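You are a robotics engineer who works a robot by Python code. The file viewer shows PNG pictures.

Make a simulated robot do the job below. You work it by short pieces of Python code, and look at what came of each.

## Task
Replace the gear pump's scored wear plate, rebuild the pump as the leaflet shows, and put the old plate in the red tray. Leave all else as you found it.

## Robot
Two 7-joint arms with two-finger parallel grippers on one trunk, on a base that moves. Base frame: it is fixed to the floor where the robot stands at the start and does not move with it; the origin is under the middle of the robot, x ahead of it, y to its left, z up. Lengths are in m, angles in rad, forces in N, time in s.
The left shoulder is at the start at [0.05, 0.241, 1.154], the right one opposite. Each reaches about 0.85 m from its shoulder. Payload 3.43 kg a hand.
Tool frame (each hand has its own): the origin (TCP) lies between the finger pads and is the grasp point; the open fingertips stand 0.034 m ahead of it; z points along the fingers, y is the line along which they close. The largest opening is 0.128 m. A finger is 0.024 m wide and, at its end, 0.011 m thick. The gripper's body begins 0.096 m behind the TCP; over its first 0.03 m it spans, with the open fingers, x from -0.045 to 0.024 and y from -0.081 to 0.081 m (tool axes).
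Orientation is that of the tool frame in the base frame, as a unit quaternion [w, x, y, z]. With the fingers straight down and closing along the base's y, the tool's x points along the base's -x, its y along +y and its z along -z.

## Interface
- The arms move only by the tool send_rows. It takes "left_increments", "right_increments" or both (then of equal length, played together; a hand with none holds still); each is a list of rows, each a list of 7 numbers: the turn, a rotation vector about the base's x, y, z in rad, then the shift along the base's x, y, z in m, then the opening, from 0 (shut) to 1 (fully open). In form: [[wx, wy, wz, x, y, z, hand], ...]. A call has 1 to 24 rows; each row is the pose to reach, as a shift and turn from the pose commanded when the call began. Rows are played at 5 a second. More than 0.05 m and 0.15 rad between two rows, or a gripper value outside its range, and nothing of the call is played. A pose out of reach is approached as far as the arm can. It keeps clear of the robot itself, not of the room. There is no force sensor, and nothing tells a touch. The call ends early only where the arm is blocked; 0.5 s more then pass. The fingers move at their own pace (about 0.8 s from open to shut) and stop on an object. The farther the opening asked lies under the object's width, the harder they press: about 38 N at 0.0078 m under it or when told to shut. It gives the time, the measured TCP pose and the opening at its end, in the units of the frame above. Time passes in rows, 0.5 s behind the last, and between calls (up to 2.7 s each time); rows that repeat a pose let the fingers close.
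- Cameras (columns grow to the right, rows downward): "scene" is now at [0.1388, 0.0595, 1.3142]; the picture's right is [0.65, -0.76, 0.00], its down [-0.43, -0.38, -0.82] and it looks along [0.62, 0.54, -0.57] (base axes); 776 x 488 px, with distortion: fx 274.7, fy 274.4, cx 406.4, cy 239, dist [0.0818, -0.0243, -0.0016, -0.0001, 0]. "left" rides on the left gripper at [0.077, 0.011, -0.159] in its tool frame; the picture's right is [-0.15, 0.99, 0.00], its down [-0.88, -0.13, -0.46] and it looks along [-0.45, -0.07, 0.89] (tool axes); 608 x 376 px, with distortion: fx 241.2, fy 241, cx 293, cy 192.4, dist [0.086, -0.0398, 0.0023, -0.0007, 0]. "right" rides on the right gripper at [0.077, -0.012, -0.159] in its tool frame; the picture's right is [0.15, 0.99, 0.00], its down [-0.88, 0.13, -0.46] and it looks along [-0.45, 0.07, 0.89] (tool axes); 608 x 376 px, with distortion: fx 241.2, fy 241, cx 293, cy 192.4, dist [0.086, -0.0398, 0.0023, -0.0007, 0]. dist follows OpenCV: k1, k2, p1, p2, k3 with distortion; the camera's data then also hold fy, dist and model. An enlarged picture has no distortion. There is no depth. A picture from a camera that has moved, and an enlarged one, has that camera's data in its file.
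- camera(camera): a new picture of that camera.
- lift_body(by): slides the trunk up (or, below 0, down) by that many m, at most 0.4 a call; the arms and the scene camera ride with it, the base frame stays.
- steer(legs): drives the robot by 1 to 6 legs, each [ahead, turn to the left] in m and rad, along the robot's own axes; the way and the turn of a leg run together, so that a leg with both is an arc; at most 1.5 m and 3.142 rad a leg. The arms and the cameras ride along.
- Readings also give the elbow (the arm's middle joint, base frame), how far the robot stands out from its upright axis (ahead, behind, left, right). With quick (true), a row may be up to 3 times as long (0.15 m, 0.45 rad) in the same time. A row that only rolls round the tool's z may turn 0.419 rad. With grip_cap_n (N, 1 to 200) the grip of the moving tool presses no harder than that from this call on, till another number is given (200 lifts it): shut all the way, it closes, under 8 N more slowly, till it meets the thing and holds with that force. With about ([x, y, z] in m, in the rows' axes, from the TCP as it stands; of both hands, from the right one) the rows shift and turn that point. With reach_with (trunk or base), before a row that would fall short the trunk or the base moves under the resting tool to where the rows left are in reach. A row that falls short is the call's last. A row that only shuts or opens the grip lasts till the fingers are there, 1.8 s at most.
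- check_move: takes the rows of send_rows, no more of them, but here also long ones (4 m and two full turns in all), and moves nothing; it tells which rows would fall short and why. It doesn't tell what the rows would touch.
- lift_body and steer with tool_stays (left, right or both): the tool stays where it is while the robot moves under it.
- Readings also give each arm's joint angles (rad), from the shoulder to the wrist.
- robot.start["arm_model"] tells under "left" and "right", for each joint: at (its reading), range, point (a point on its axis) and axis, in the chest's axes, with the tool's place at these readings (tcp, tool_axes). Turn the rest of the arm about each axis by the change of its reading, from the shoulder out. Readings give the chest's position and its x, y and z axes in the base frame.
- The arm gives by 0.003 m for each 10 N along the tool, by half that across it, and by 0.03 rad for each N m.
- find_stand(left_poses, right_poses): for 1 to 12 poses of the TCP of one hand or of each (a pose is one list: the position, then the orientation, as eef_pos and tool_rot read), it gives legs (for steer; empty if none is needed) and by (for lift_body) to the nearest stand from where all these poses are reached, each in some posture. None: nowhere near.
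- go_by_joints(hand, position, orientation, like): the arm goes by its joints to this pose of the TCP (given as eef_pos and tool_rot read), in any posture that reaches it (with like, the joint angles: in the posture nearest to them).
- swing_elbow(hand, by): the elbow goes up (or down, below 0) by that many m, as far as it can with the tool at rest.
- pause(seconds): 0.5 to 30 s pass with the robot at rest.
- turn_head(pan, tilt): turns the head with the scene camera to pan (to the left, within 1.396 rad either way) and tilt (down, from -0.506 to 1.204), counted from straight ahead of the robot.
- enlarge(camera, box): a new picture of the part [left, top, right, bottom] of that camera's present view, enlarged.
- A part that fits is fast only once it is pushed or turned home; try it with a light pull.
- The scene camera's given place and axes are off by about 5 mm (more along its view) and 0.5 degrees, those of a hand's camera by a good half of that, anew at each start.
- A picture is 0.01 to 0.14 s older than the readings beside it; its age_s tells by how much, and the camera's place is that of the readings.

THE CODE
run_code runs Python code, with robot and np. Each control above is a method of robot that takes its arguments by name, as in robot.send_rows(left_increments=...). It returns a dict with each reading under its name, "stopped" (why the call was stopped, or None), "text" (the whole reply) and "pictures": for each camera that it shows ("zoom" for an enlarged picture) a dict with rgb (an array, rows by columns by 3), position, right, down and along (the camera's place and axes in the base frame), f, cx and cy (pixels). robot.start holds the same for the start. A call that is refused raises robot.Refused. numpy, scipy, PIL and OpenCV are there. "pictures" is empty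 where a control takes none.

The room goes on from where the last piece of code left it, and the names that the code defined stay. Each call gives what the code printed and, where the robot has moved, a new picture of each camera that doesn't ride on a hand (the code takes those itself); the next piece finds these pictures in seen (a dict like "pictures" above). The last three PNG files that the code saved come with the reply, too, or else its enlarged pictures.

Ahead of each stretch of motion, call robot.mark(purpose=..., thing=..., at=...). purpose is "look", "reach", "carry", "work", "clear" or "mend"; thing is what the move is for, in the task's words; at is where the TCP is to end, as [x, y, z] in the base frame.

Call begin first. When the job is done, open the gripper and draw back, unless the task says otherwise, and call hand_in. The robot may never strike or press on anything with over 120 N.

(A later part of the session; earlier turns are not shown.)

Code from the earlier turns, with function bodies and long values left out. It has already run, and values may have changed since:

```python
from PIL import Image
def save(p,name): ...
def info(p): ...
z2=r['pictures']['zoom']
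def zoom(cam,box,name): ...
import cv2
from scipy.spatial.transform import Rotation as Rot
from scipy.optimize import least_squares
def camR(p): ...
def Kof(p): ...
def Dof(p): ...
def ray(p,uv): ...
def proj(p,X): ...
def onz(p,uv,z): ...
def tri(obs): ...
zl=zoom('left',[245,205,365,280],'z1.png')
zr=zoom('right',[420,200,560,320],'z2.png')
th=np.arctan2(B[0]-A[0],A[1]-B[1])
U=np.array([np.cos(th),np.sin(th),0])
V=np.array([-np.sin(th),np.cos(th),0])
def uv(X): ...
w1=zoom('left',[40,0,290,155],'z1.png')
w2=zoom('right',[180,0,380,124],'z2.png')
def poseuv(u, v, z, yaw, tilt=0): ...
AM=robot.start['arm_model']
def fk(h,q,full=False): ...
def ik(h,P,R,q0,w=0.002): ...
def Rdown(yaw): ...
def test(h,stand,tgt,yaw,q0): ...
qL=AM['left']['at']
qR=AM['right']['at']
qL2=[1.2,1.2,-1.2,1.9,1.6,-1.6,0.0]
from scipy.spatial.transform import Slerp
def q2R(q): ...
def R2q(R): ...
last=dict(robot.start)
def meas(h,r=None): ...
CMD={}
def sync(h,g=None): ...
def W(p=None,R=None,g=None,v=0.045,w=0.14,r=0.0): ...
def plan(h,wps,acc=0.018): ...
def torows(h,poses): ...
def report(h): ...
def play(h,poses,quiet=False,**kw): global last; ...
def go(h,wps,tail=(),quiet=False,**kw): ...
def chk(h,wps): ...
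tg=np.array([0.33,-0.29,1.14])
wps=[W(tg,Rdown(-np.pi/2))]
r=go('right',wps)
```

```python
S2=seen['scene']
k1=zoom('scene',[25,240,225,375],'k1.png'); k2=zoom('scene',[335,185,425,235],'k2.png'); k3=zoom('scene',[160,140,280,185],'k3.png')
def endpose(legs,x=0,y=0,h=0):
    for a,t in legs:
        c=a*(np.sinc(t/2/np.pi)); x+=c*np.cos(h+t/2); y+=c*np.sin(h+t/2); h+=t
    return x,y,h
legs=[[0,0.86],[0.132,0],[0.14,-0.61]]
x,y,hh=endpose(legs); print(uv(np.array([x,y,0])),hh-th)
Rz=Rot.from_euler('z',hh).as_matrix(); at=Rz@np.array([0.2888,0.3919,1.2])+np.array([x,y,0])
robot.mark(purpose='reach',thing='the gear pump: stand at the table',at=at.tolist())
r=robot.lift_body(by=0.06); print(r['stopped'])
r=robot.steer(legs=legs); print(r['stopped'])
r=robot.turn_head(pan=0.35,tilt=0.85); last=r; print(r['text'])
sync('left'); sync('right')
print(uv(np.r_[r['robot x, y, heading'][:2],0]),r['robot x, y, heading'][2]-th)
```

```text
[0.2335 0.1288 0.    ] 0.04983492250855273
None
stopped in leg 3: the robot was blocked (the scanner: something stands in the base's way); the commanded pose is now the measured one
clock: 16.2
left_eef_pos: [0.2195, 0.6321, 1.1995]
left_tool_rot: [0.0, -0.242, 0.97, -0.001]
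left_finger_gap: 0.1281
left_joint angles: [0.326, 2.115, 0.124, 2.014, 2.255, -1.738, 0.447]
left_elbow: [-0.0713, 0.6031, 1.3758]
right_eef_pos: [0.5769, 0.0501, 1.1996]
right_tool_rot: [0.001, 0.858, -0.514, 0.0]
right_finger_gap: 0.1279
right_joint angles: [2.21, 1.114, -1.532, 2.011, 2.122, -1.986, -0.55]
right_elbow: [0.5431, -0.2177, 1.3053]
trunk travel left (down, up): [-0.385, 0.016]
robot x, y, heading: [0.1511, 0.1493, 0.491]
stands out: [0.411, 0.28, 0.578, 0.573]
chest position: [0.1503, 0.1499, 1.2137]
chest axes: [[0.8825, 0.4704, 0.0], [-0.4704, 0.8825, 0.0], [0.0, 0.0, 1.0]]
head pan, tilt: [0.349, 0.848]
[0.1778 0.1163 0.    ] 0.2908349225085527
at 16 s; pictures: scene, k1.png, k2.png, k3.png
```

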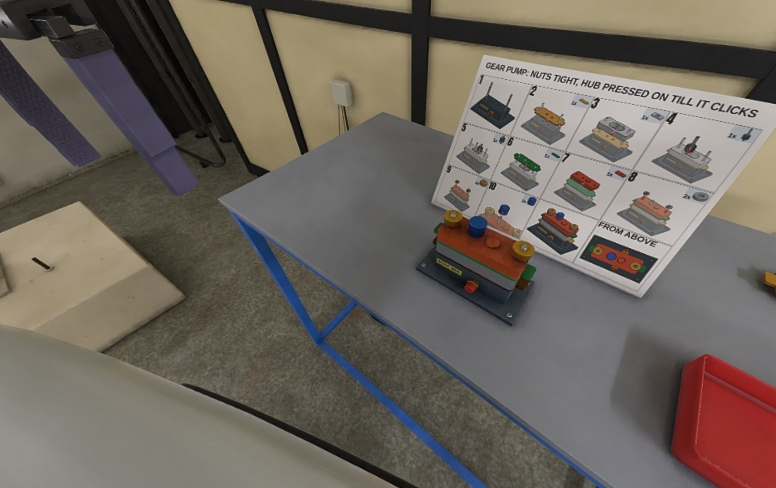

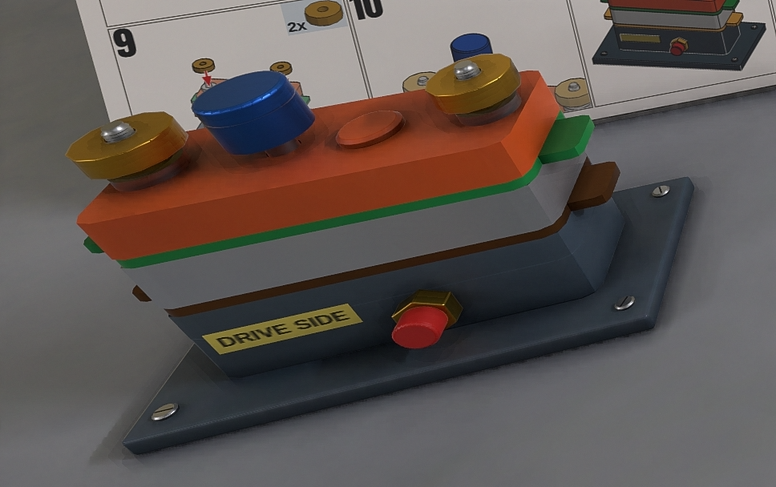

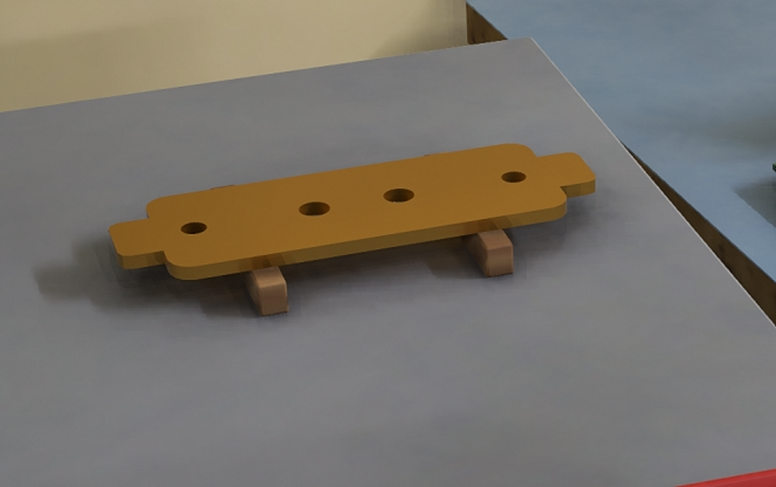

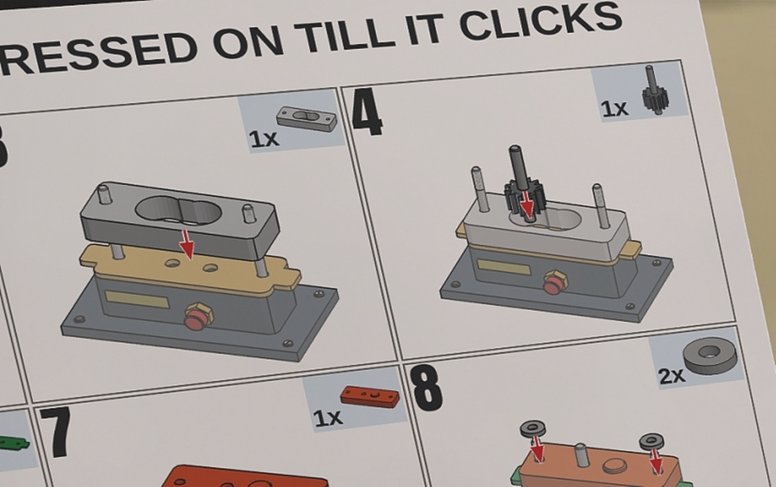

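```python
S3=seen['scene']; print(info(S3))
m1=zoom('scene',[410,200,545,330],'z1.png'); print(info(m1))
m2=zoom('scene',[428,200,540,275],'z2.png'); print(info(m2))
m3=zoom('scene',[570,225,680,295],'z3.png')
chk('right',[W(0.88*U-0.215*V+[0,0,1.03],Rdown(th-np.pi/2)),W(0.88*U-0.215*V+[0,0,0.965])])
chk('left',[W(0.605*U+0.27*V+[0,0,1.17],Rdown(th+np.pi/2)),W(0.605*U+0.27*V+[0,0,1.07])])
```

```text
{'position': [0.2659, 0.2434, 1.3534], 'right': [0.7444, -0.6678, 0.0], 'down': [-0.5012, -0.5587, -0.6608], 'along': [0.4413, 0.4919, -0.7506], 'f': 274.7, 'cx': 406.4, 'cy': 239.0, 'fy': 274.4, 'dist': [0.0818, -0.0243, -0.0016, -0.0001, 0.0], 'model': 'radial', 'age_s': 0.025, 'rgb': (488, 776, 3)}
{'position': [0.2659, 0.2434, 1.3534], 'right': [0.7444, -0.6678, 0.0], 'down': [-0.5012, -0.5587, -0.6608], 'along': [0.4413, 0.4919, -0.7506], 'f': 1034.8, 'cx': 125.0, 'cy': 146.5, 'age_s': 0.025, 'rgb': (487, 776, 3)}
{'position': [0.2659, 0.2434, 1.3534], 'right': [0.7444, -0.6678, 0.0], 'down': [-0.5012, -0.5587, -0.6608], 'along': [0.4413, 0.4919, -0.7506], 'f': 1787.3, 'cx': -109.5, 'cy': 253.1, 'age_s': 0.025, 'rgb': (487, 776, 3)}
12 rows every row is in reach
18 rows left hand would fall short: row 11, 12, 13, 14, 15, 16, 17, 18 (row 11: joint 2 at its end (1 is at the shoulder); short by 0.013 m and 0.07 rad; another posture of the arm reaches the last pose; with reach_with the robot looks for a place from which the rows are in reach)
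at 16 s; pictures: scene, z1.png, z2.png, z3.png
```

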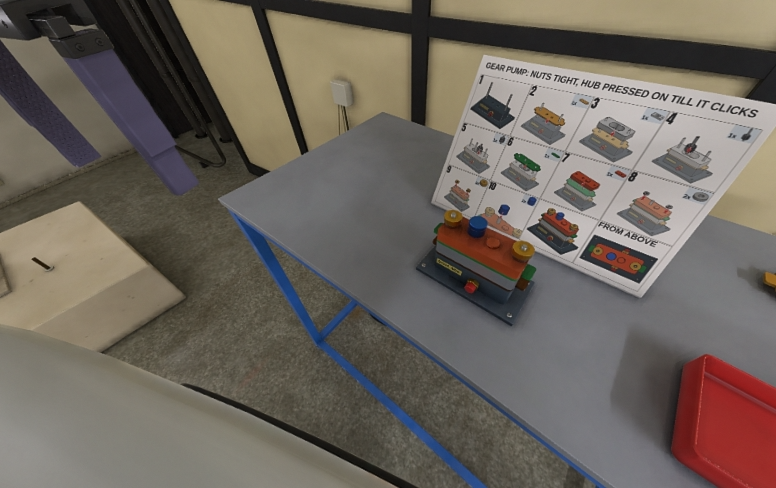

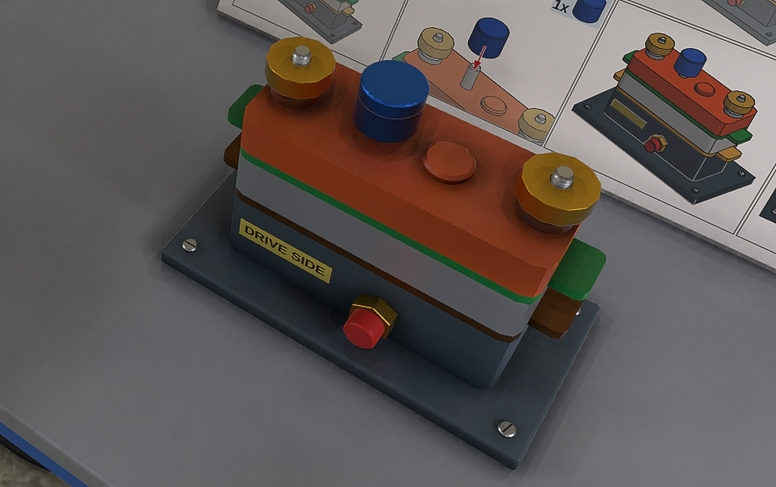

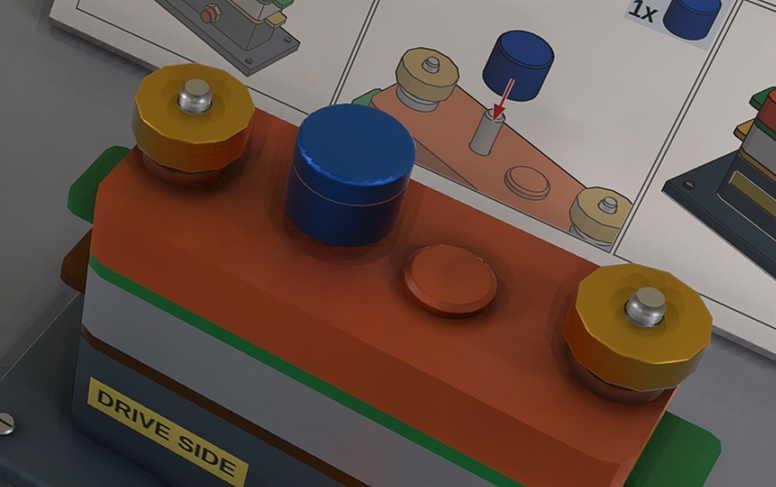

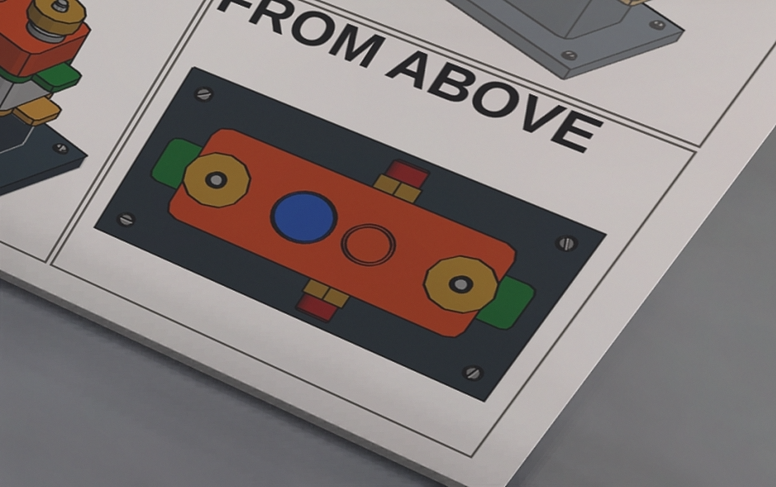

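```python
OBS=[]  # (cam, pic, name, uv)
def add(cam,p,d):
    for n,q in d.items(): OBS.append((cam,p,n,np.array(q,float)))
add('scene',z2,dict(sNL=(195,297.5),sNR=(515.5,408),sFR=(579,315),stL=(276.5,60),stR=(515,117),cap=(366,337),boss=(422,139)))
add('scene',k1,dict(sNL=(164.5,411),sNR=(624,302.5),sFR=(660,190.5),stL=(115,126),stR=(467.5,65),cap=(415,331),boss=(369,127.5)))
add('scene',m1,dict(sNL=(190,244.5),sNR=(506.5,428.5),cap=(361,331)))
add('scene',m2,dict(stL=(195,88.5),stR=(650,299.5),boss=(450,277)))
add('left',zl,dict(sNL=(488.5,142),sNR=(74,260),cap=(240,226)))
add('right',zr,dict(sNL=(323,87),stL=(421,302)))
CAL={c:np.zeros(6) for c in ['scene','left','right']}
def corr(p,c6):
    q=dict(p); R=camR(p); q['position']=np.array(p['position'])+R.T@c6[:3]
    R2=Rot.from_rotvec(c6[3:]).as_matrix()@R; q['right'],q['down'],q['along']=R2; return q
def C(cam,p): return corr(p,CAL[cam])
PT={}
def BA(extra=None,verbose=True,sp=0.0004,sr=0.001):
    names=sorted({o[2] for o in OBS}); keys=[]
    for o in OBS:
        k=(o[0],)+tuple(np.round(o[1]['position'],4))+tuple(np.round(o[1]['along'],4))
        if k not in keys: keys.append(k)
    ki=[keys.index((o[0],)+tuple(np.round(o[1]['position'],4))+tuple(np.round(o[1]['along'],4))) for o in OBS]
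    X0=[]
    for n in names:
        ob=[(C(o[0],o[1]),o[3]) for o in OBS if o[2]==n]
        X0.append(PT[n] if n in PT else tri(ob)[0])
    cams=['scene','left','right']; sg={'scene':[.004,.004,.007,.007,.007,.007],'left':[.002,.002,.004,.004,.004,.004],'right':[.002,.002,.004,.004,.004,.004]}
    nrm=[cv2.undistortPointsIter(np.array([[o[3]]],float),Kof(o[1]),Dof(o[1]),None,None,(3,50,1e-9))[0,0] for o in OBS]
    Rs=np.array([camR(o[1]) for o in OBS]); Ps=np.array([o[1]['position'] for o in OBS]); fs=np.array([o[1]['f'] for o in OBS]); nrm=np.array(nrm)
    ci=np.array([cams.index(o[0]) for o in OBS]); ni=np.array([names.index(o[2]) for o in OBS]); ki=np.array(ki)
    def f(x):
        cal=x[:18].reshape(3,6); X=x[18:18+3*len(names)].reshape(-1,3); nu=x[18+3*len(names):].reshape(-1,6)
        c=cal[ci]+nu[ki]
        Xc=np.einsum('nij,nj->ni',Rs,X[ni]-Ps)-c[:,:3]; Xc=Rot.from_rotvec(c[:,3:]).apply(Xc)
        res=((Xc[:,:2]/Xc[:,2:]-nrm)*fs[:,None]).ravel()/1.0
        out=[res]+[cal[i]/np.array(sg[cc]) for i,cc in enumerate(cams)]+[(nu/np.array([sp]*3+[sr]*3)).ravel()]
        if extra: out.append(np.array(extra(dict(zip(names,X)),dict(zip(cams,cal))),float))
        return np.concatenate(out)
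    x0=np.r_[np.concatenate([CAL[c] for c in cams]),np.array(X0).ravel(),np.zeros(6*len(keys))]
    s=least_squares(f,x0,x_scale=0.001,loss='soft_l1',f_scale=2.0); cov=np.linalg.inv(s.jac.T@s.jac); sd=np.sqrt(np.diag(cov))
    for i,c in enumerate(cams): CAL[c]=s.x[6*i:6*i+6]
    for i,n in enumerate(names): PT[n]=s.x[18+3*i:21+3*i]
    if verbose:
        for i,c in enumerate(cams): print(c,np.round(CAL[c]*1000,1),'sd',np.round(sd[6*i:6*i+6]*1000,1))
        for i,n in enumerate(names): print(n,uv(PT[n]),'sd',np.round(sd[18+3*i:21+3*i]*1000,1))
        e=np.linalg.norm(s.fun[:2*len(OBS)].reshape(-1,2),axis=1); print('rms px',np.sqrt((e**2).mean()).round(2),[(OBS[i][0],OBS[i][2],i,round(e[i],1)) for i in np.argsort(-e)[:4]])
def ex(X,cal): return [(X['sNL'][2]-X['sNR'][2])/1e-4,(X['sFR'][2]-X['sNR'][2])/1e-4,(X['stL'][2]-X['stR'][2])/1e-4]
BA(ex)
print(np.linalg.norm(PT['stL']-PT['stR']),np.linalg.norm(PT['sNL']-PT['sNR']))
def chestT(r=None):
    r=r or last; return np.array(r['chest position']),np.array(r['chest axes']).T
def ikw(h,P,R,q0):
    c,Rc=chestT(); return ik(h,Rc.T@(P-c),Rc.T@R,np.array(q0,float))
def fkw(h,q):
    c,Rc=chestT(); p,R,pts,_=fk(h,q,True); return Rc@p+c,Rc@R,Rc@pts[3]+c
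def Pw(u,v,z): return u*U+v*V+np.array([0,0,z])
qa=np.array(last['left_joint angles'])
for tg in [Pw(0.60,0.30,1.16),Pw(0.55,0.40,1.18)]:
    qb,e=ikw('left',tg,Rdown(th+np.pi/2),[1.6,0.8,-1.4,1.6,1.7,-1.8,-0.3]); print(qb,e)
    for s in np.linspace(0,1,7):
        p,R,el=fkw('left',qa+(qb-qa)*s); print(uv(p),uv(R[:,2]),uv(el))
```

```text
scene [ -0.3   6.6   3.3 -19.    7.7  -1.5] sd [1.5 2.6 1.9 3.3 2.9 2.2]
left [ 1.5 -0.7 -3.3 -2.2 -2.5 -0.9] sd [1.8 1.7 2.8 3.5 3.6 3.3]
right [-1.   0.7  0.1 -0.7  0.5 -2.1] sd [1.8 1.8 2.9 3.4 3.2 3.6]
boss [0.6141 0.2495 1.025 ] sd [2.6 2.  2.7]
cap [0.5705 0.2529 0.9453] sd [2.3 1.8 2.7]
sFR [0.6537 0.1818 0.9294] sd [2.8 2.  2.8]
sNL [0.5761 0.3489 0.9294] sd [2.3 2.1 2.8]
sNR [0.5759 0.1815 0.9294] sd [2.4 1.7 2.8]
stL [0.6151 0.3231 1.0454] sd [2.6 2.2 2.7]
stR [0.615  0.2069 1.0455] sd [2.7 1.9 2.7]
rms px 1.02 [('scene', 'stR', np.int64(4), np.float64(2.4)), ('scene', 'cap', np.int64(16), np.float64(1.9)), ('left', 'cap', np.int64(22), np.float64(1.6)), ('scene', 'cap', np.int64(5), np.float64(1.6))]
0.11628176060024463 0.1674719119411459
[ 1.8124  0.2919 -1.316   1.4461  1.7725 -1.915  -0.6409] 2.082659611403646e-07
[0.3416 0.5753 1.2007] [ 0.0007 -0.0012 -1.    ] [0.0489 0.6059 1.3741]
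[0.3611 0.597  1.1692] [ 0.1407 -0.2324 -0.9624] [0.0488 0.6453 1.2846]
[0.4104 0.5828 1.135 ] [ 0.1834 -0.4223 -0.8877] [0.0989 0.6678 1.2093]
[0.4764 0.5322 1.118 ] [ 0.125  -0.5272 -0.8405] [0.1847 0.6687 1.1697]
[0.537  0.4555 1.1225] [ 0.018  -0.502  -0.8647] [0.2824 0.6438 1.1754]
[0.5777 0.3716 1.1394] [-0.0486 -0.3204 -0.9461] [0.3661 0.5913 1.2216]
[0.6  0.3  1.16] [ 0.  0. -1.] [0.4163 0.5137 1.291 ]
[ 1.8395  0.6081 -1.2799  1.6452  1.846  -1.9871 -0.7318] 1.3642699561147072e-07
[0.3416 0.5753 1.2007] [ 0.0007 -0.0012 -1.    ] [0.0489 0.6059 1.3741]
[0.3487 0.5943 1.1751] [ 0.1122 -0.1876 -0.9758] [0.0414 0.6386 1.2978]
[0.3811 0.5865 1.1473] [ 0.155  -0.3437 -0.9262] [0.0754 0.6619 1.2318]
[0.4303 0.5539 1.1325] [ 0.1225 -0.4325 -0.8933] [0.1413 0.6721 1.1933]
[0.4812 0.5039 1.1358] [ 0.0474 -0.4159 -0.9082] [0.2223 0.6653 1.1919]
[0.522  0.4484 1.1533] [-0.011  -0.2697 -0.9629] [0.2988 0.6382 1.2273]
[0.55 0.4  1.18] [ 0.  0. -1.] [0.3539 0.5897 1.2897]
at 16 s; pictures: none, as the robot has not moved
```

```python
RL=Rdown(th+np.pi/2)
tg=Pw(0.585,0.335,1.15)
qb,e=ikw('left',tg,RL,[1.8,0.4,-1.4,1.5,1.75,-1.85,-0.6]); print(qb,e)
robot.mark(purpose='reach',thing='the hub',at=Pw(0.615,0.2805,1.075).tolist())
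r=robot.go_by_joints(hand='left',position=tg.tolist(),orientation=[float(x) for x in R2q(RL)],like=qb.tolist()); last=r; print(r['text'])
CMD['left']=dict(p=tg,R=RL,g=1.0); report('left')
def snap(cam,name=None):
    p=robot.camera(camera=cam)['pictures'][cam]
    if name: save(p,name)
    return p
L1=snap('left','h.png')
```

```text
[ 1.8204  0.4202 -1.3586  1.5542  1.8045 -1.8821 -0.6648] 1.9613308444047385e-08
clock: 21.1
left_eef_pos: [0.5071, 0.4447, 1.1508]
left_tool_rot: [-0.001, 0.632, 0.775, 0.001]
left_finger_gap: 0.1281
left_joint angles: [1.812, 0.415, -1.346, 1.555, 1.796, -1.894, -0.658]
left_elbow: [0.2791, 0.6108, 1.2878]
right_eef_pos: [0.5768, 0.0499, 1.1997]
right_tool_rot: [0.001, 0.858, -0.514, 0.0]
right_finger_gap: 0.1279
right_joint angles: [2.218, 1.114, -1.541, 2.011, 2.124, -1.983, -0.552]
right_elbow: [0.5452, -0.2162, 1.3087]
trunk travel left (down, up): [-0.385, 0.016]
robot x, y, heading: [0.151, 0.1493, 0.491]
stands out: [0.534, 0.28, 0.414, 0.573]
chest position: [0.1502, 0.1497, 1.2137]
chest axes: [[0.8825, 0.4704, 0.0001], [-0.4704, 0.8825, 0.0001], [-0.0001, -0.0002, 1.0]]
head pan, tilt: [0.351, 0.848]
left uvz [0.5854 0.335  1.1508] err mm [ 0.4 -0.   0.8] rot mrad [ 3. -0.  2.] gap 0.1281 q [1.812, 0.415, -1.346, 1.555, 1.796, -1.894, -0.658] chest z 1.2137 t 21.1
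at 21 s; pictures: scene, h.png
```

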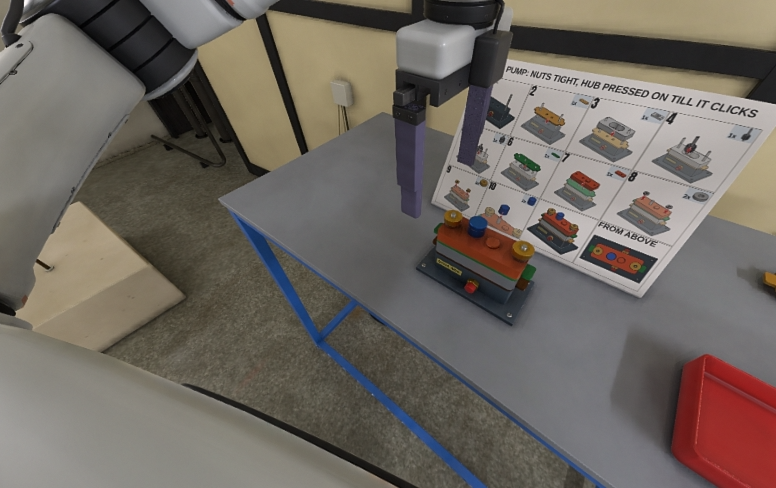

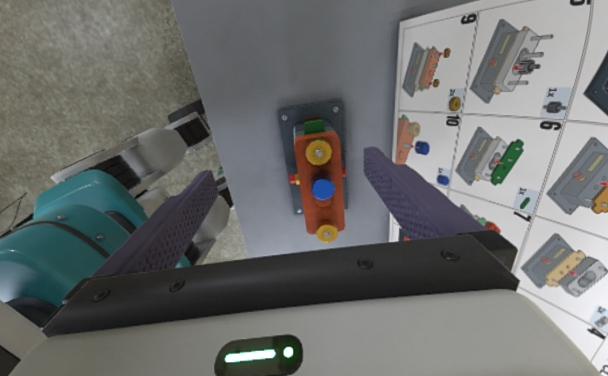

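```python
S4=seen['scene']
a1=zoom('left',[265,92,367,155],'z1.png'); a2=zoom('left',[245,145,400,245],'z2.png'); a3=zoom('scene',[380,130,560,245],'z3.png')
print(info(a1),info(a2),info(a3))
```

```text
{'position': [0.5024, 0.5226, 1.3096], 'right': [0.9983, 0.057, -0.0017], 'down': [0.0517, -0.891, 0.4511], 'along': [0.0243, -0.4504, -0.8924], 'f': 1447.0, 'cx': 167.4, 'cy': 598.1, 'age_s': 0.05, 'rgb': (378, 608, 3)} {'position': [0.5024, 0.5226, 1.3096], 'right': [0.9983, 0.057, -0.0017], 'down': [0.0517, -0.891, 0.4511], 'along': [0.0243, -0.4504, -0.8924], 'f': 914.7, 'cx': 194.6, 'cy': 179.2, 'age_s': 0.05, 'rgb': (378, 608, 3)} {'position': [0.2658, 0.2433, 1.3534], 'right': [0.7445, -0.6677, 0.0], 'down': [-0.5011, -0.5587, -0.6609], 'along': [0.4413, 0.4921, -0.7504], 'f': 1179.6, 'cx': 121.9, 'cy': 461.6, 'age_s': 0.029, 'rgb': (487, 776, 3)}
at 21 s; pictures: z1.png, z2.png, z3.png
```

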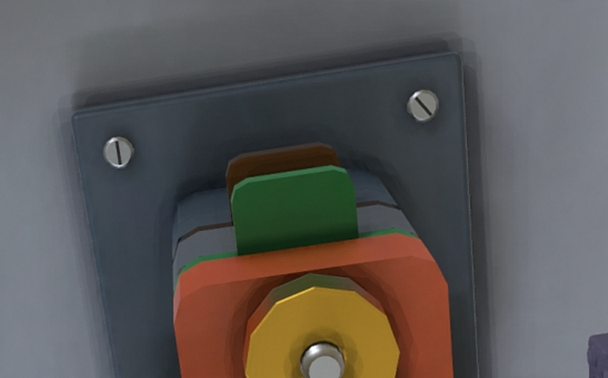

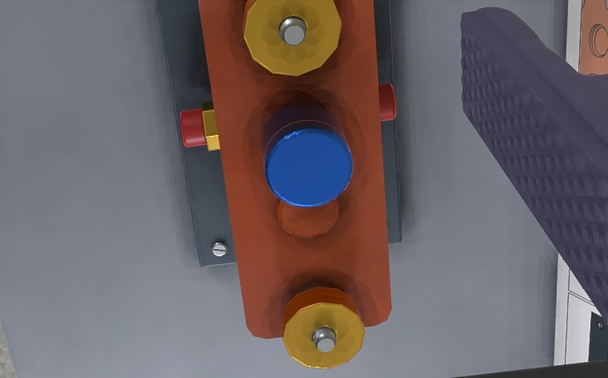

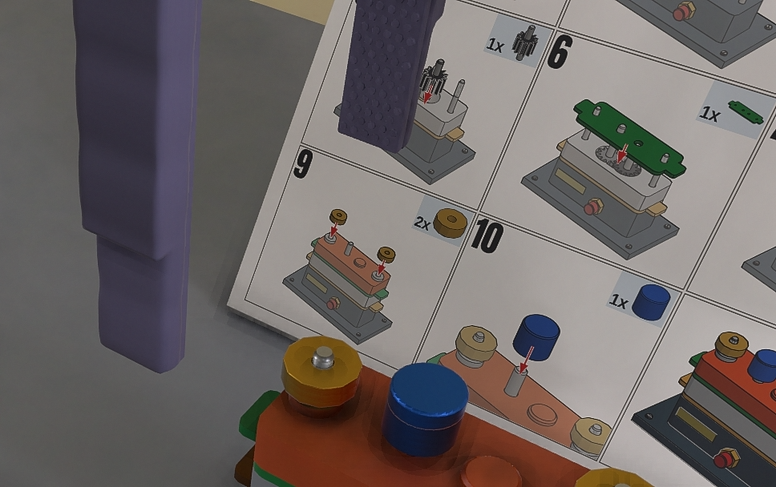

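```python
from PIL import ImageDraw
add('left',a1,dict(sNL=(117.5,152),sFL=(423.5,105),stL=(324,369)))
add('left',a2,dict(stL=(294,33.5),stR=(325.5,344),sNR=(219,249),hubT=(309,167)))
add('scene',m2,dict(hubT=(356,144)))
add('scene',k1,dict(hubT=(246,97)))
def ex(X,cal): return [(X['sNL'][2]-X['sNR'][2])/1e-4,(X['sFR'][2]-X['sNR'][2])/1e-4,(X['sFL'][2]-X['sNR'][2])/1e-4,(X['stL'][2]-X['stR'][2])/1e-4]+list((X['sNL']-X['sNR']-X['sFL']+X['sFR'])[:2]/1e-4)+list(((X['sNL']+X['sFR'])-(X['stL']+X['stR']))[:2]/2e-4)
BA(ex)
def draw(cam,p,polys,name,scale=1,col=(0,255,255)):
    im=Image.fromarray(p['rgb']); im=im.resize((im.width*scale,im.height*scale),Image.LANCZOS); d=ImageDraw.Draw(im); pc=C(cam,p)
    for X in polys:
        q=(proj(pc,X)+0.5)*scale-0.5
        if len(q)==1: d.line([(q[0,0]-4,q[0,1]),(q[0,0]+4,q[0,1])],fill=col); d.line([(q[0,0],q[0,1]-4),(q[0,0],q[0,1]+4)],fill=col)
        else: d.line([tuple(x) for x in q],fill=col,width=1)
    im.save(name)
def tips(h):
    P,R=meas(h); g=last[h+'_finger_gap']/2; out=[]
    for s in (1,-1):
        out.append(P+np.array([[.012,s*g,.034],[-.012,s*g,.034],[-.012,s*(g+.011),.034],[.012,s*(g+.011),.034],[.012,s*g,.034],[.012,s*g,0.0]])@R.T)
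    return out
f1=zoom('left',[165,155,255,235],'f1.png'); f2=zoom('left',[340,130,430,210],'f2.png')
draw('left',f1,tips('left'),'z1.png'); draw('left',f2,tips('left'),'z2.png'); draw('scene',a3,tips('left'),'z3.png')
```

```text
scene [  0.1   4.8   3.1 -19.1   8.4   0.1] sd [1.2 2.  1.7 2.3 2.2 1.7]
left [ 3.2 -1.1 -2.4  2.1 -2.2 -1.5] sd [1.2 1.3 2.3 2.  2.4 2.8]
right [-1.   1.3 -0.8  0.6  0.5 -2.7] sd [1.7 1.7 2.7 3.2 3.  3.5]
boss [0.6162 0.2505 1.0256] sd [1.2 1.  2.3]
cap [0.5728 0.2539 0.9454] sd [1.1 0.9 2.4]
hubT [0.6179 0.2815 1.0501] sd [1.  1.  2.3]
sFL [0.6563 0.3504 0.9295] sd [1.1 1.1 2.3]
sFR [0.6566 0.1825 0.9295] sd [1.1 1.  2.3]
sNL [0.5781 0.3501 0.9295] sd [1.  1.  2.3]
sNR [0.5784 0.1822 0.9295] sd [0.9 0.8 2.3]
stL [0.6172 0.3245 1.0459] sd [1.  1.  2.2]
stR [0.6175 0.2079 1.0459] sd [1.  0.9 2.2]
rms px 1.14 [('scene', 'hubT', np.int64(33), np.float64(2.9)), ('scene', 'stR', np.int64(4), np.float64(2.4)), ('scene', 'hubT', np.int64(32), np.float64(2.1)), ('scene', 'stR', np.int64(11), np.float64(1.7))]
at 21 s; pictures: z1.png, z2.png, z3.png
```

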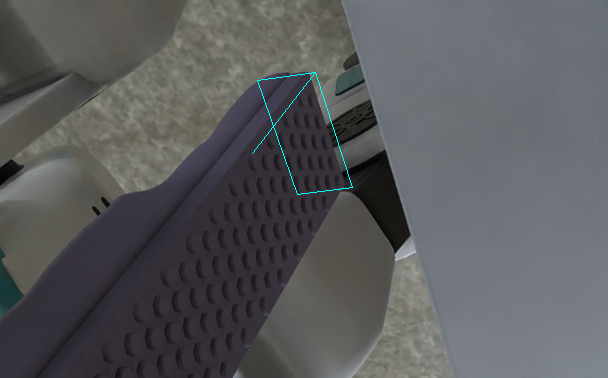

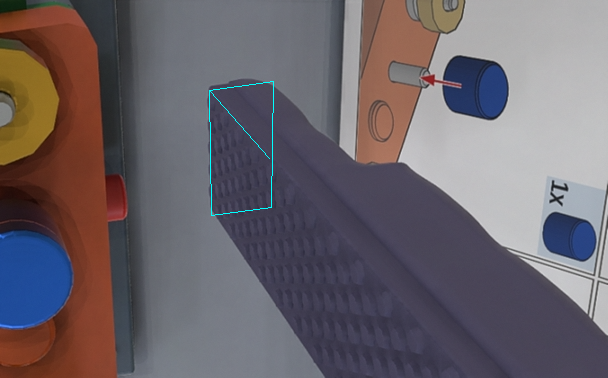

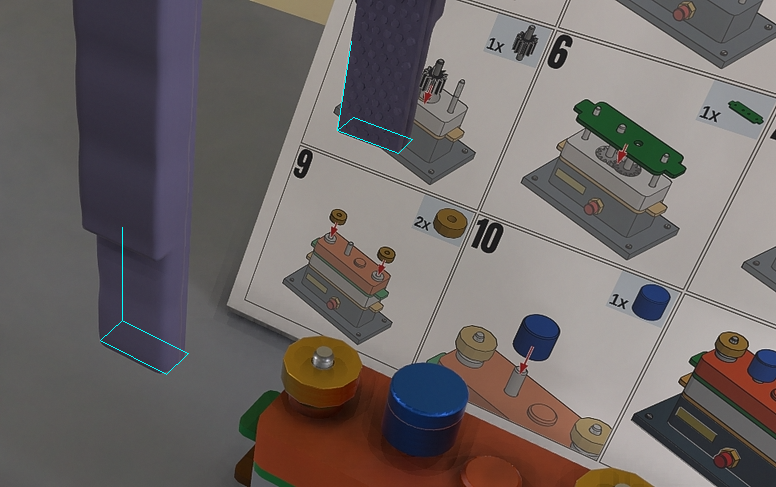

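```python
FIX={}
def addtip(h,cam,p,d,tag):
    P,R=meas(h); g=last[h+'_finger_gap']/2
    for (sx,sy),q in d.items():
        n='tip%s%d%d'%(tag,sx,sy); FIX[n]=P+R@np.array([sx*.012,sy*g,.034]); PT[n]=FIX[n].copy(); OBS.append((cam,p,n,np.array(q,float)))
addtip('left','left',f1,{(1,-1):(314,73),(-1,-1):(347,190)},'a')
addtip('left','left',f2,{(1,1):(210,91),(-1,1):(211,213)},'a')
addtip('left','scene',a3,{(1,1):(338,131),(-1,1):(399,152)},'a')
ex0=ex
def ex(X,cal): return ex0(X,cal)+[x for n in FIX for x in (X[n]-FIX[n])/4e-4]
BA(ex)
def onu(cam,p,q,u):
    o,d=ray(C(cam,p),q); return uv(o+d*(u-o@U)/(d@U))
def onv(cam,p,q,v):
    o,d=ray(C(cam,p),q); return uv(o+d*(v-o@V)/(d@V))
def oz(cam,p,q,z): return uv(onz(C(cam,p),q,z))
zc_=PT['boss'][2]-0.003
print('cover edges',[oz('left',a2,q,zc_) for q in [(199,10),(246,322),(374,10),(391,305),(265,337),(378,325)]],[oz('left',a1,q,zc_) for q in [(300,246),(175,330),(450,330)]])
n1=zoom('scene',[425,225,500,290],'z1.png'); n2=zoom('scene',[470,245,545,310],'z2.png')
```

```text
scene [  0.    5.    3.6 -19.1   8.   -0. ] sd [1.  1.2 0.9 2.2 2.  1.3]
left [ 3.6 -1.3 -1.7  2.2 -1.9 -2.1] sd [0.7 0.6 0.8 1.9 1.9 2.1]
right [-1.1  1.3 -0.4  0.6  0.7 -2.8] sd [1.7 1.7 2.3 3.1 3.  3.4]
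boss [0.6164 0.2504 1.025 ] sd [0.8 0.6 0.9]
cap [0.573  0.2538 0.9449] sd [0.6 0.5 0.9]
hubT [0.6182 0.2814 1.0496] sd [0.4 0.4 0.7]
sFL [0.6566 0.3502 0.929 ] sd [0.5 0.5 0.8]
sFR [0.6568 0.1823 0.929 ] sd [0.5 0.5 0.8]
sNL [0.5784 0.35   0.929 ] sd [0.4 0.4 0.8]
sNR [0.5786 0.1821 0.929 ] sd [0.4 0.5 0.8]
stL [0.6175 0.3244 1.0454] sd [0.3 0.4 0.7]
stR [0.6177 0.2078 1.0454] sd [0.4 0.5 0.7]
tipa-1-1 [0.5209 0.3229 1.117 ] sd [0.3 0.3 0.4]
tipa-11 [0.6496 0.3236 1.1167] sd [0.3 0.3 0.3]
tipa1-1 [0.5215 0.3469 1.1168] sd [0.3 0.3 0.4]
tipa11 [0.6495 0.3471 1.1168] sd [0.3 0.3 0.3]
rms px 1.1 [('scene', 'hubT', np.int64(33), np.float64(2.8)), ('scene', 'stR', np.int64(4), np.float64(2.5)), ('scene', 'hubT', np.int64(32), np.float64(2.1)), ('scene', 'stR', np.int64(11), np.float64(1.8))]
cover edges [array([0.5895, 0.329 , 1.022 ]), array([0.59  , 0.2047, 1.022 ]), array([0.6455, 0.3209, 1.022 ]), array([0.6455, 0.2046, 1.022 ]), array([0.5965, 0.1966, 1.022 ]), array([0.6402, 0.196 , 1.022 ])] [array([0.6167, 0.3425, 1.022 ]), array([0.5897, 0.3291, 1.022 ]), array([0.6453, 0.321 , 1.022 ])]
at 21 s; pictures: z1.png, z2.png
```

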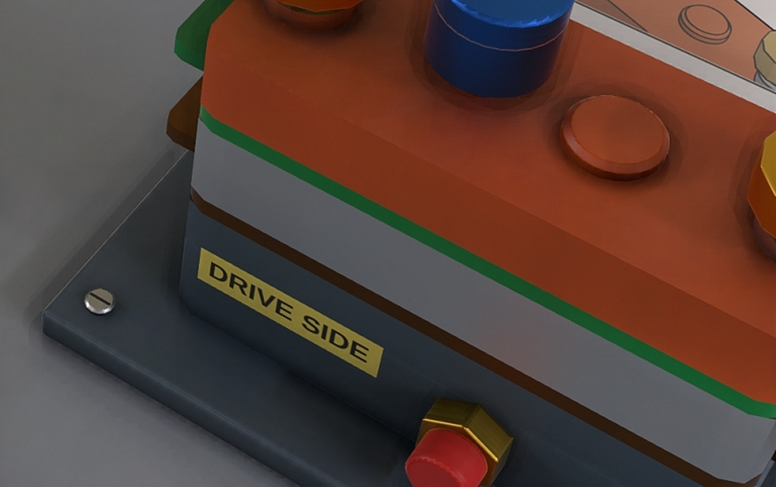

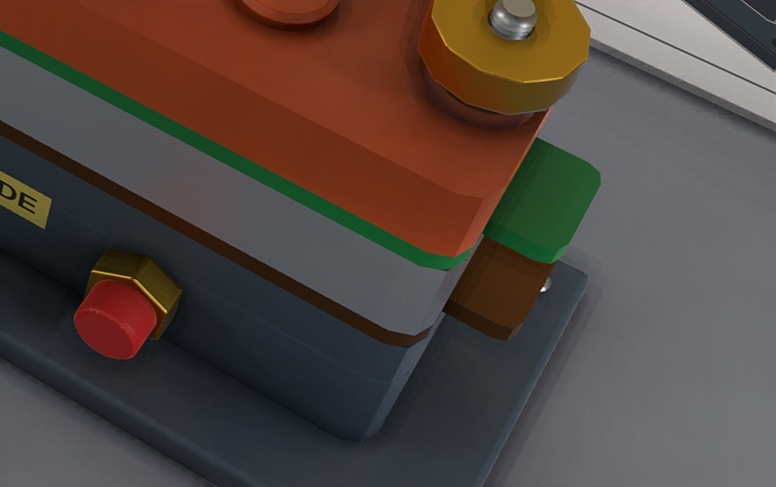

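```python
def sample(cam,p,X):
    q=proj(C(cam,p),X.reshape(-1,3)).astype(np.float32).reshape(X.shape[0],X.shape[1],2)
    return cv2.remap(p['rgb'],q[...,0],q[...,1],cv2.INTER_CUBIC)
def PW(u,v,z):
    u,v,z=np.broadcast_arrays(u,v,z); return u[...,None]*U+v[...,None]*V+z[...,None]*np.array([0,0,1.])
zs=np.arange(0.915,1.035,0.0001)
for nm,p in dict(n1=n1,n2=n2,z2=z2,k1=k1).items():
    vs=np.arange(0.215,0.228,0.0005) if nm!='n1' else np.arange(0.268,0.276,0.0005)
    im=sample('scene',p,PW(0.5898,vs[None,:],zs[:,None])).astype(float).mean(1)
    from scipy.ndimage import gaussian_filter1d
    g=np.linalg.norm(gaussian_filter1d(im,3,axis=0,order=1),axis=1)
    from scipy.signal import find_peaks
    pk,_=find_peaks(g,height=0.35); print(nm,[(round(zs[i],4),round(g[i],1)) for i in pk])
def circ(u,v,z,r,n=48):
    a=np.linspace(0,2*np.pi,n+1); return PW(u+r*np.cos(a),v+r*np.sin(a),z)
uc,vc=0.6176,0.2661
polys=[circ(uc,vc+.0155,1.0496,.0135),circ(uc,vc+.0155,1.028,.0135)]
for s in (1,-1): polys+=[circ(uc,vc+s*.0583,1.039,.0155),circ(uc,vc+s*.0583,1.028,.0155),circ(uc,vc+s*.0583,1.021,.0115),circ(uc,vc+s*.0583,1.0454,.003)]
draw('scene',m2,polys,'z1.png'); draw('scene',z2,polys,'z2.png'); draw('left',a2,polys,'z3.png',2)
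```

```text
n1 [(np.float64(0.9214), np.float64(0.4)), (np.float64(0.927), np.float64(1.2)), (np.float64(0.9277), np.float64(0.5)), (np.float64(0.9284), np.float64(0.4)), (np.float64(0.9301), np.float64(0.4)), (np.float64(0.9451), np.float64(0.4)), (np.float64(0.9464), np.float64(0.4)), (np.float64(0.9524), np.float64(0.5)), (np.float64(0.9532), np.float64(0.4)), (np.float64(0.967), np.float64(5.0)), (np.float64(0.9719), np.float64(14.4)), (np.float64(0.9959), np.float64(9.6)), (np.float64(1.0008), np.float64(8.7)), (np.float64(1.0208), np.float64(1.4))]
n2 [(np.float64(0.9216), np.float64(0.4)), (np.float64(0.924), np.float64(0.4)), (np.float64(0.9272), np.float64(1.7)), (np.float64(0.9281), np.float64(0.8)), (np.float64(0.9297), np.float64(0.4)), (np.float64(0.9523), np.float64(0.7)), (np.float64(0.9532), np.float64(0.8)), (np.float64(0.967), np.float64(5.1)), (np.float64(0.9719), np.float64(13.8)), (np.float64(0.9728), np.float64(0.5)), (np.float64(0.9959), np.float64(9.5)), (np.float64(1.0008), np.float64(9.6)), (np.float64(1.0208), np.float64(3.8))]
z2 [(np.float64(0.919), np.float64(0.4)), (np.float64(0.9211), np.float64(0.4)), (np.float64(0.9227), np.float64(0.4)), (np.float64(0.9254), np.float64(0.5)), (np.float64(0.928), np.float64(2.9)), (np.float64(0.9289), np.float64(1.6)), (np.float64(0.9532), np.float64(0.8)), (np.float64(0.9541), np.float64(0.8)), (np.float64(0.968), np.float64(4.8)), (np.float64(0.9719), np.float64(1.4)), (np.float64(0.9729), np.float64(14.1)), (np.float64(0.9739), np.float64(1.7)), (np.float64(0.9969), np.float64(8.5)), (np.float64(1.0018), np.float64(8.2)), (np.float64(1.0209), np.float64(0.4)), (np.float64(1.0218), np.float64(4.6)), (np.float64(1.0228), np.float64(0.6)), (np.float64(1.0294), np.float64(0.5)), (np.float64(1.0311), np.float64(0.5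)), (np.float64(1.0334), np.float64(1.0))]
k1 [(np.float64(0.9187), np.float64(0.4)), (np.float64(0.9199), np.float64(0.4)), (np.float64(0.9213), np.float64(0.4)), (np.float64(0.9231), np.float64(0.5)), (np.float64(0.9266), np.float64(2.8)), (np.float64(0.9276), np.float64(1.5)), (np.float64(0.9291), np.float64(0.4)), (np.float64(0.9307), np.float64(0.4)), (np.float64(0.9342), np.float64(0.4)), (np.float64(0.952), np.float64(0.8)), (np.float64(0.9529), np.float64(0.8)), (np.float64(0.9668), np.float64(4.9)), (np.float64(0.9706), np.float64(1.2)), (np.float64(0.9717), np.float64(13.0)), (np.float64(0.9727), np.float64(1.6)), (np.float64(0.9958), np.float64(7.8)), (np.float64(1.0006), np.float64(7.8)), (np.float64(1.0197), np.float64(0.4)), (np.float64(1.0207), np.float64(4.2)), (np.float64(1.0217), np.float64(0.5)), (np.float64(1.0304), np.float64(0.6)), (np.float64(1.0343), np.float64(1.1))]
at 21 s; pictures: z1.png, z2.png, z3.png
```

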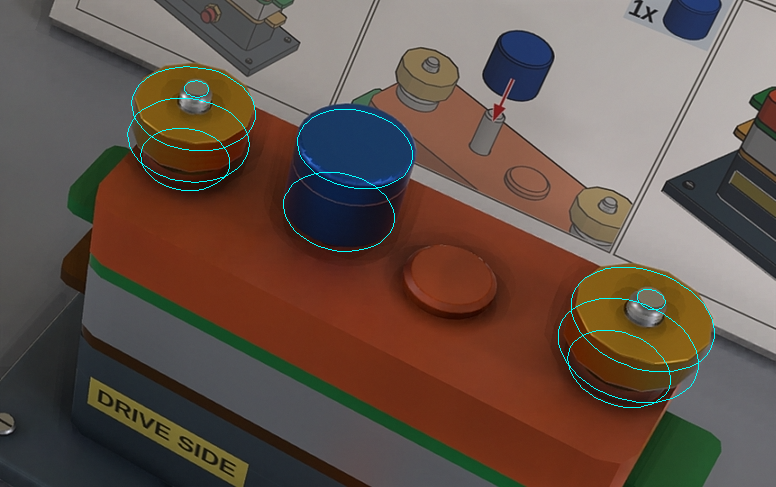

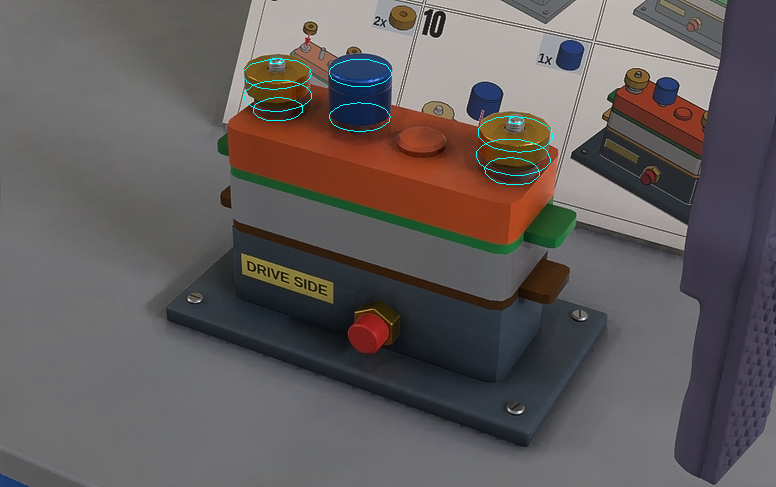

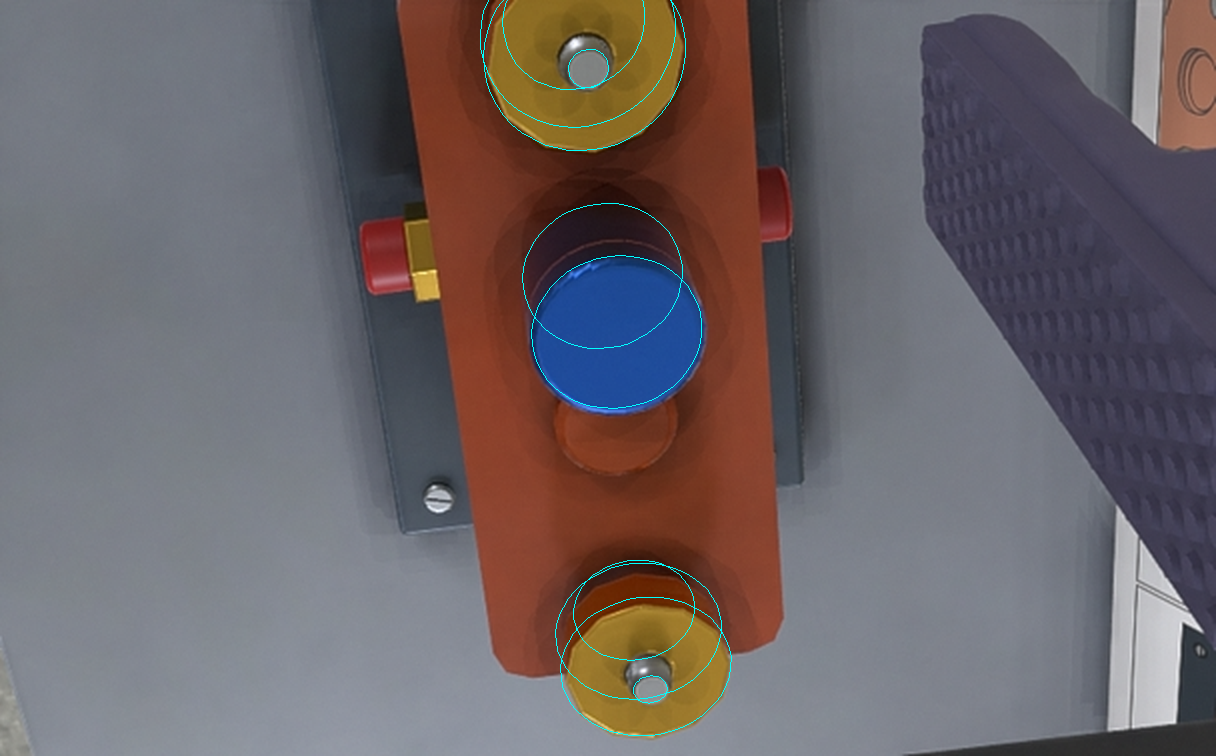

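```python
a=oz('scene',n1,(43,315),0.927); print('flange corner',a, onu('scene',n1,(44,333),a[0]), onu('scene',n1,(170,407),a[0]),onu('scene',z2,(528,446),oz('scene',z2,(529,434),0.928)[0]))
print('leaf left',oz('scene',a3,(226,311),0.919),oz('left',L1,(400,22),0.919),oz('scene',S3,(640,297),0.919))
G=lambda mm: mm/128.0
TIP=0.034
vD=vc+0.0155; vI=vc-0.0155
robot.mark(purpose='reach',thing='the hub',at=Pw(uc,vD,1.066).tolist())
go('left',[W(Pw(uc,vD,1.115),g=G(48),r=0.02,v=0.03),W(Pw(uc,vD,1.066),g=G(44),v=0.018)])
b1=zoom('left',[230,130,380,250],'z1.png'); b2=zoom('scene',[425,180,545,270],'z2.png'); b3=zoom('left',[235,55,365,135],'z3.png')
```

```text
flange corner [0.5673 0.3601 0.927 ] [0.5673 0.3596 0.9197] [0.5673 0.3213 0.9202] [0.5669 0.1708 0.9213]
leaf left [0.7451 0.4444 0.919 ] [0.7462 0.4441 0.919 ] [0.7488 0.0237 0.919 ]
left uvz [0.6163 0.2814 1.0655] err mm [-1.3 -0.2 -0.5] rot mrad [-1.  2.  2.] gap 0.0448 q [1.754, 0.276, -1.541, 1.489, 1.744, -1.662, -0.635] chest z 1.2151 t 22.8
at 23 s; pictures: scene, z1.png, z2.png, z3.png
```

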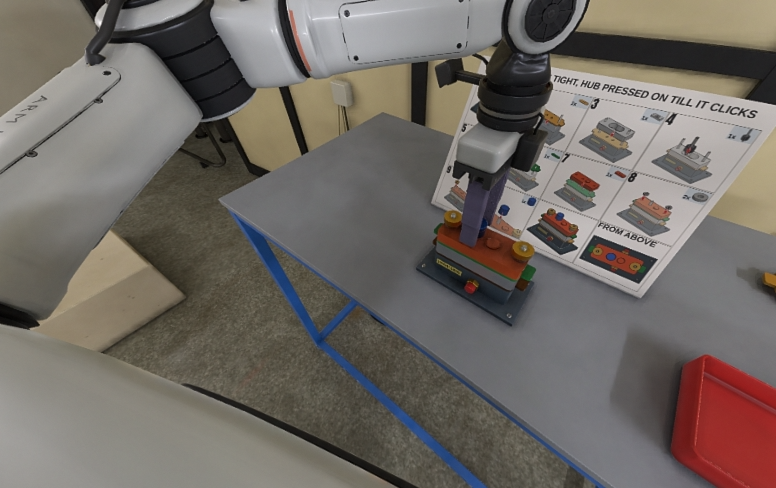

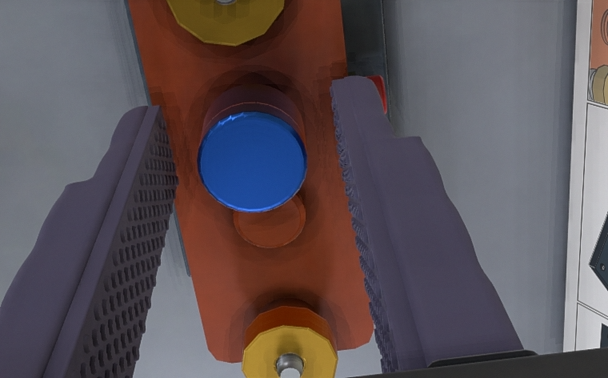

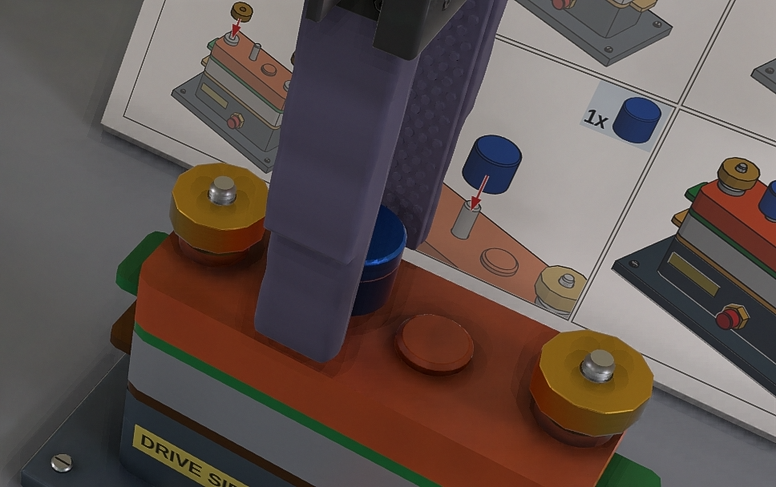

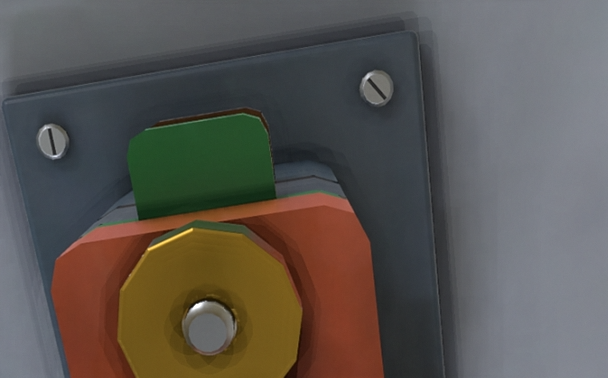

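```python
for p,d in [(b3,dict(sNL=(52.5,141),sFL=(376.5,88),stL=(209,332))),(b1,dict(hubT=(252,161.5)))]:
    for n,q in d.items(): print(n,oz('left',p,q,PT[n][2]),uv(PT[n]))
add('left',b3,dict(sNL=(52.5,141),sFL=(376.5,88),stL=(209,332)))
add('left',b1,dict(hubT=(252,161.5)))
add('scene',b2,dict(sNL=(61.5,462),stL=(222,183.5),stR=(602,358),boss=(436,341)))
addtip('left','left',b1,{(1,-1):(160,106),(-1,-1):(178,180),(1,1):(331,81)},'b')
BA(ex)
```

```text
sNL [0.5792 0.3494 0.929 ] [0.5784 0.35   0.929 ]
sFL [0.6569 0.3495 0.929 ] [0.6566 0.3502 0.929 ]
stL [0.6181 0.3237 1.0454] [0.6175 0.3244 1.0454]
hubT [0.6179 0.281  1.0496] [0.6182 0.2814 1.0496]
scene [  0.1   5.5   3.7 -19.8   8.   -0.4] sd [1.  1.1 0.8 2.1 1.9 1.2]
left [ 3.2 -1.3 -2.1  2.5 -1.9 -1.8] sd [0.5 0.5 0.7 1.5 1.6 1.9]
right [-1.1  1.3 -0.3  0.5  0.7 -2.8] sd [1.7 1.7 2.2 3.1 3.  3.4]
boss [0.6161 0.2501 1.0252] sd [0.7 0.5 0.9]
cap [0.5729 0.2536 0.945 ] sd [0.6 0.5 0.9]
hubT [0.6177 0.2811 1.0497] sd [0.3 0.4 0.7]
sFL [0.6563 0.35   0.929 ] sd [0.4 0.4 0.7]
sFR [0.6566 0.1821 0.929 ] sd [0.4 0.4 0.7]
sNL [0.5782 0.3498 0.929 ] sd [0.3 0.3 0.7]
sNR [0.5785 0.1819 0.929 ] sd [0.4 0.4 0.7]
stL [0.6174 0.3242 1.0454] sd [0.2 0.3 0.6]
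stR [0.6175 0.2076 1.0454] sd [0.4 0.4 0.6]
tipa-1-1 [0.5208 0.3228 1.1171] sd [0.3 0.3 0.4]
tipa-11 [0.6494 0.3234 1.1167] sd [0.3 0.3 0.3]
tipa1-1 [0.5213 0.3468 1.1169] sd [0.3 0.3 0.4]
tipa11 [0.6494 0.347  1.1168] sd [0.3 0.3 0.3]
tipb-1-1 [0.5939 0.2699 1.0313] sd [0.3 0.4 0.4]
tipb1-1 [0.5937 0.2931 1.0316] sd [0.3 0.3 0.4]
tipb11 [0.6398 0.2933 1.0315] sd [0.4 0.3 0.4]
rms px 1.08 [('scene', 'hubT', np.int64(32), np.float64(2.7)), ('scene', 'hubT', np.int64(33), np.float64(2.7)), ('scene', 'stR', np.int64(4), np.float64(2.4)), ('left', 'hubT', np.int64(43), np.float64(1.8))]
at 23 s; pictures: none, as the robot has not moved
```

```python
ZT=0.920
def grip(h,g=0.0,p=None,n=1,**kw):
    c=CMD[h]; p=c['p'] if p is None else p
    return play(h,[(p,c['R'],g)]*n,**kw)
robot.mark(purpose='work',thing='pull the hub off the drive shaft',at=Pw(uc,vD,1.10).tolist())
grip('left',0.0)
hubgrip=meas('left')
go('left',[W(Pw(uc,vD,1.080),v=0.004),W(Pw(uc,vD,1.102),v=0.01)])
b1=zoom('left',[230,130,380,250],'z1.png'); b2=zoom('scene',[425,180,545,270],'z2.png')
```

```text
left uvz [0.6163 0.2813 1.0653] err mm [-1.3 -0.3 -0.7] rot mrad [-3.  0.  2.] gap 0.0269 q [1.754, 0.276, -1.541, 1.489, 1.744, -1.66, -0.635] chest z 1.2151 t 23.7
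left uvz [0.618  0.2821 1.101 ] err mm [ 0.4  0.5 -1. ] rot mrad [-3.  0.  2.] gap 0.0269 q [1.827, 0.262, -1.524, 1.443, 1.806, -1.709, -0.654] chest z 1.2127 t 25.3
at 25 s; pictures: scene, z1.png, z2.png
```

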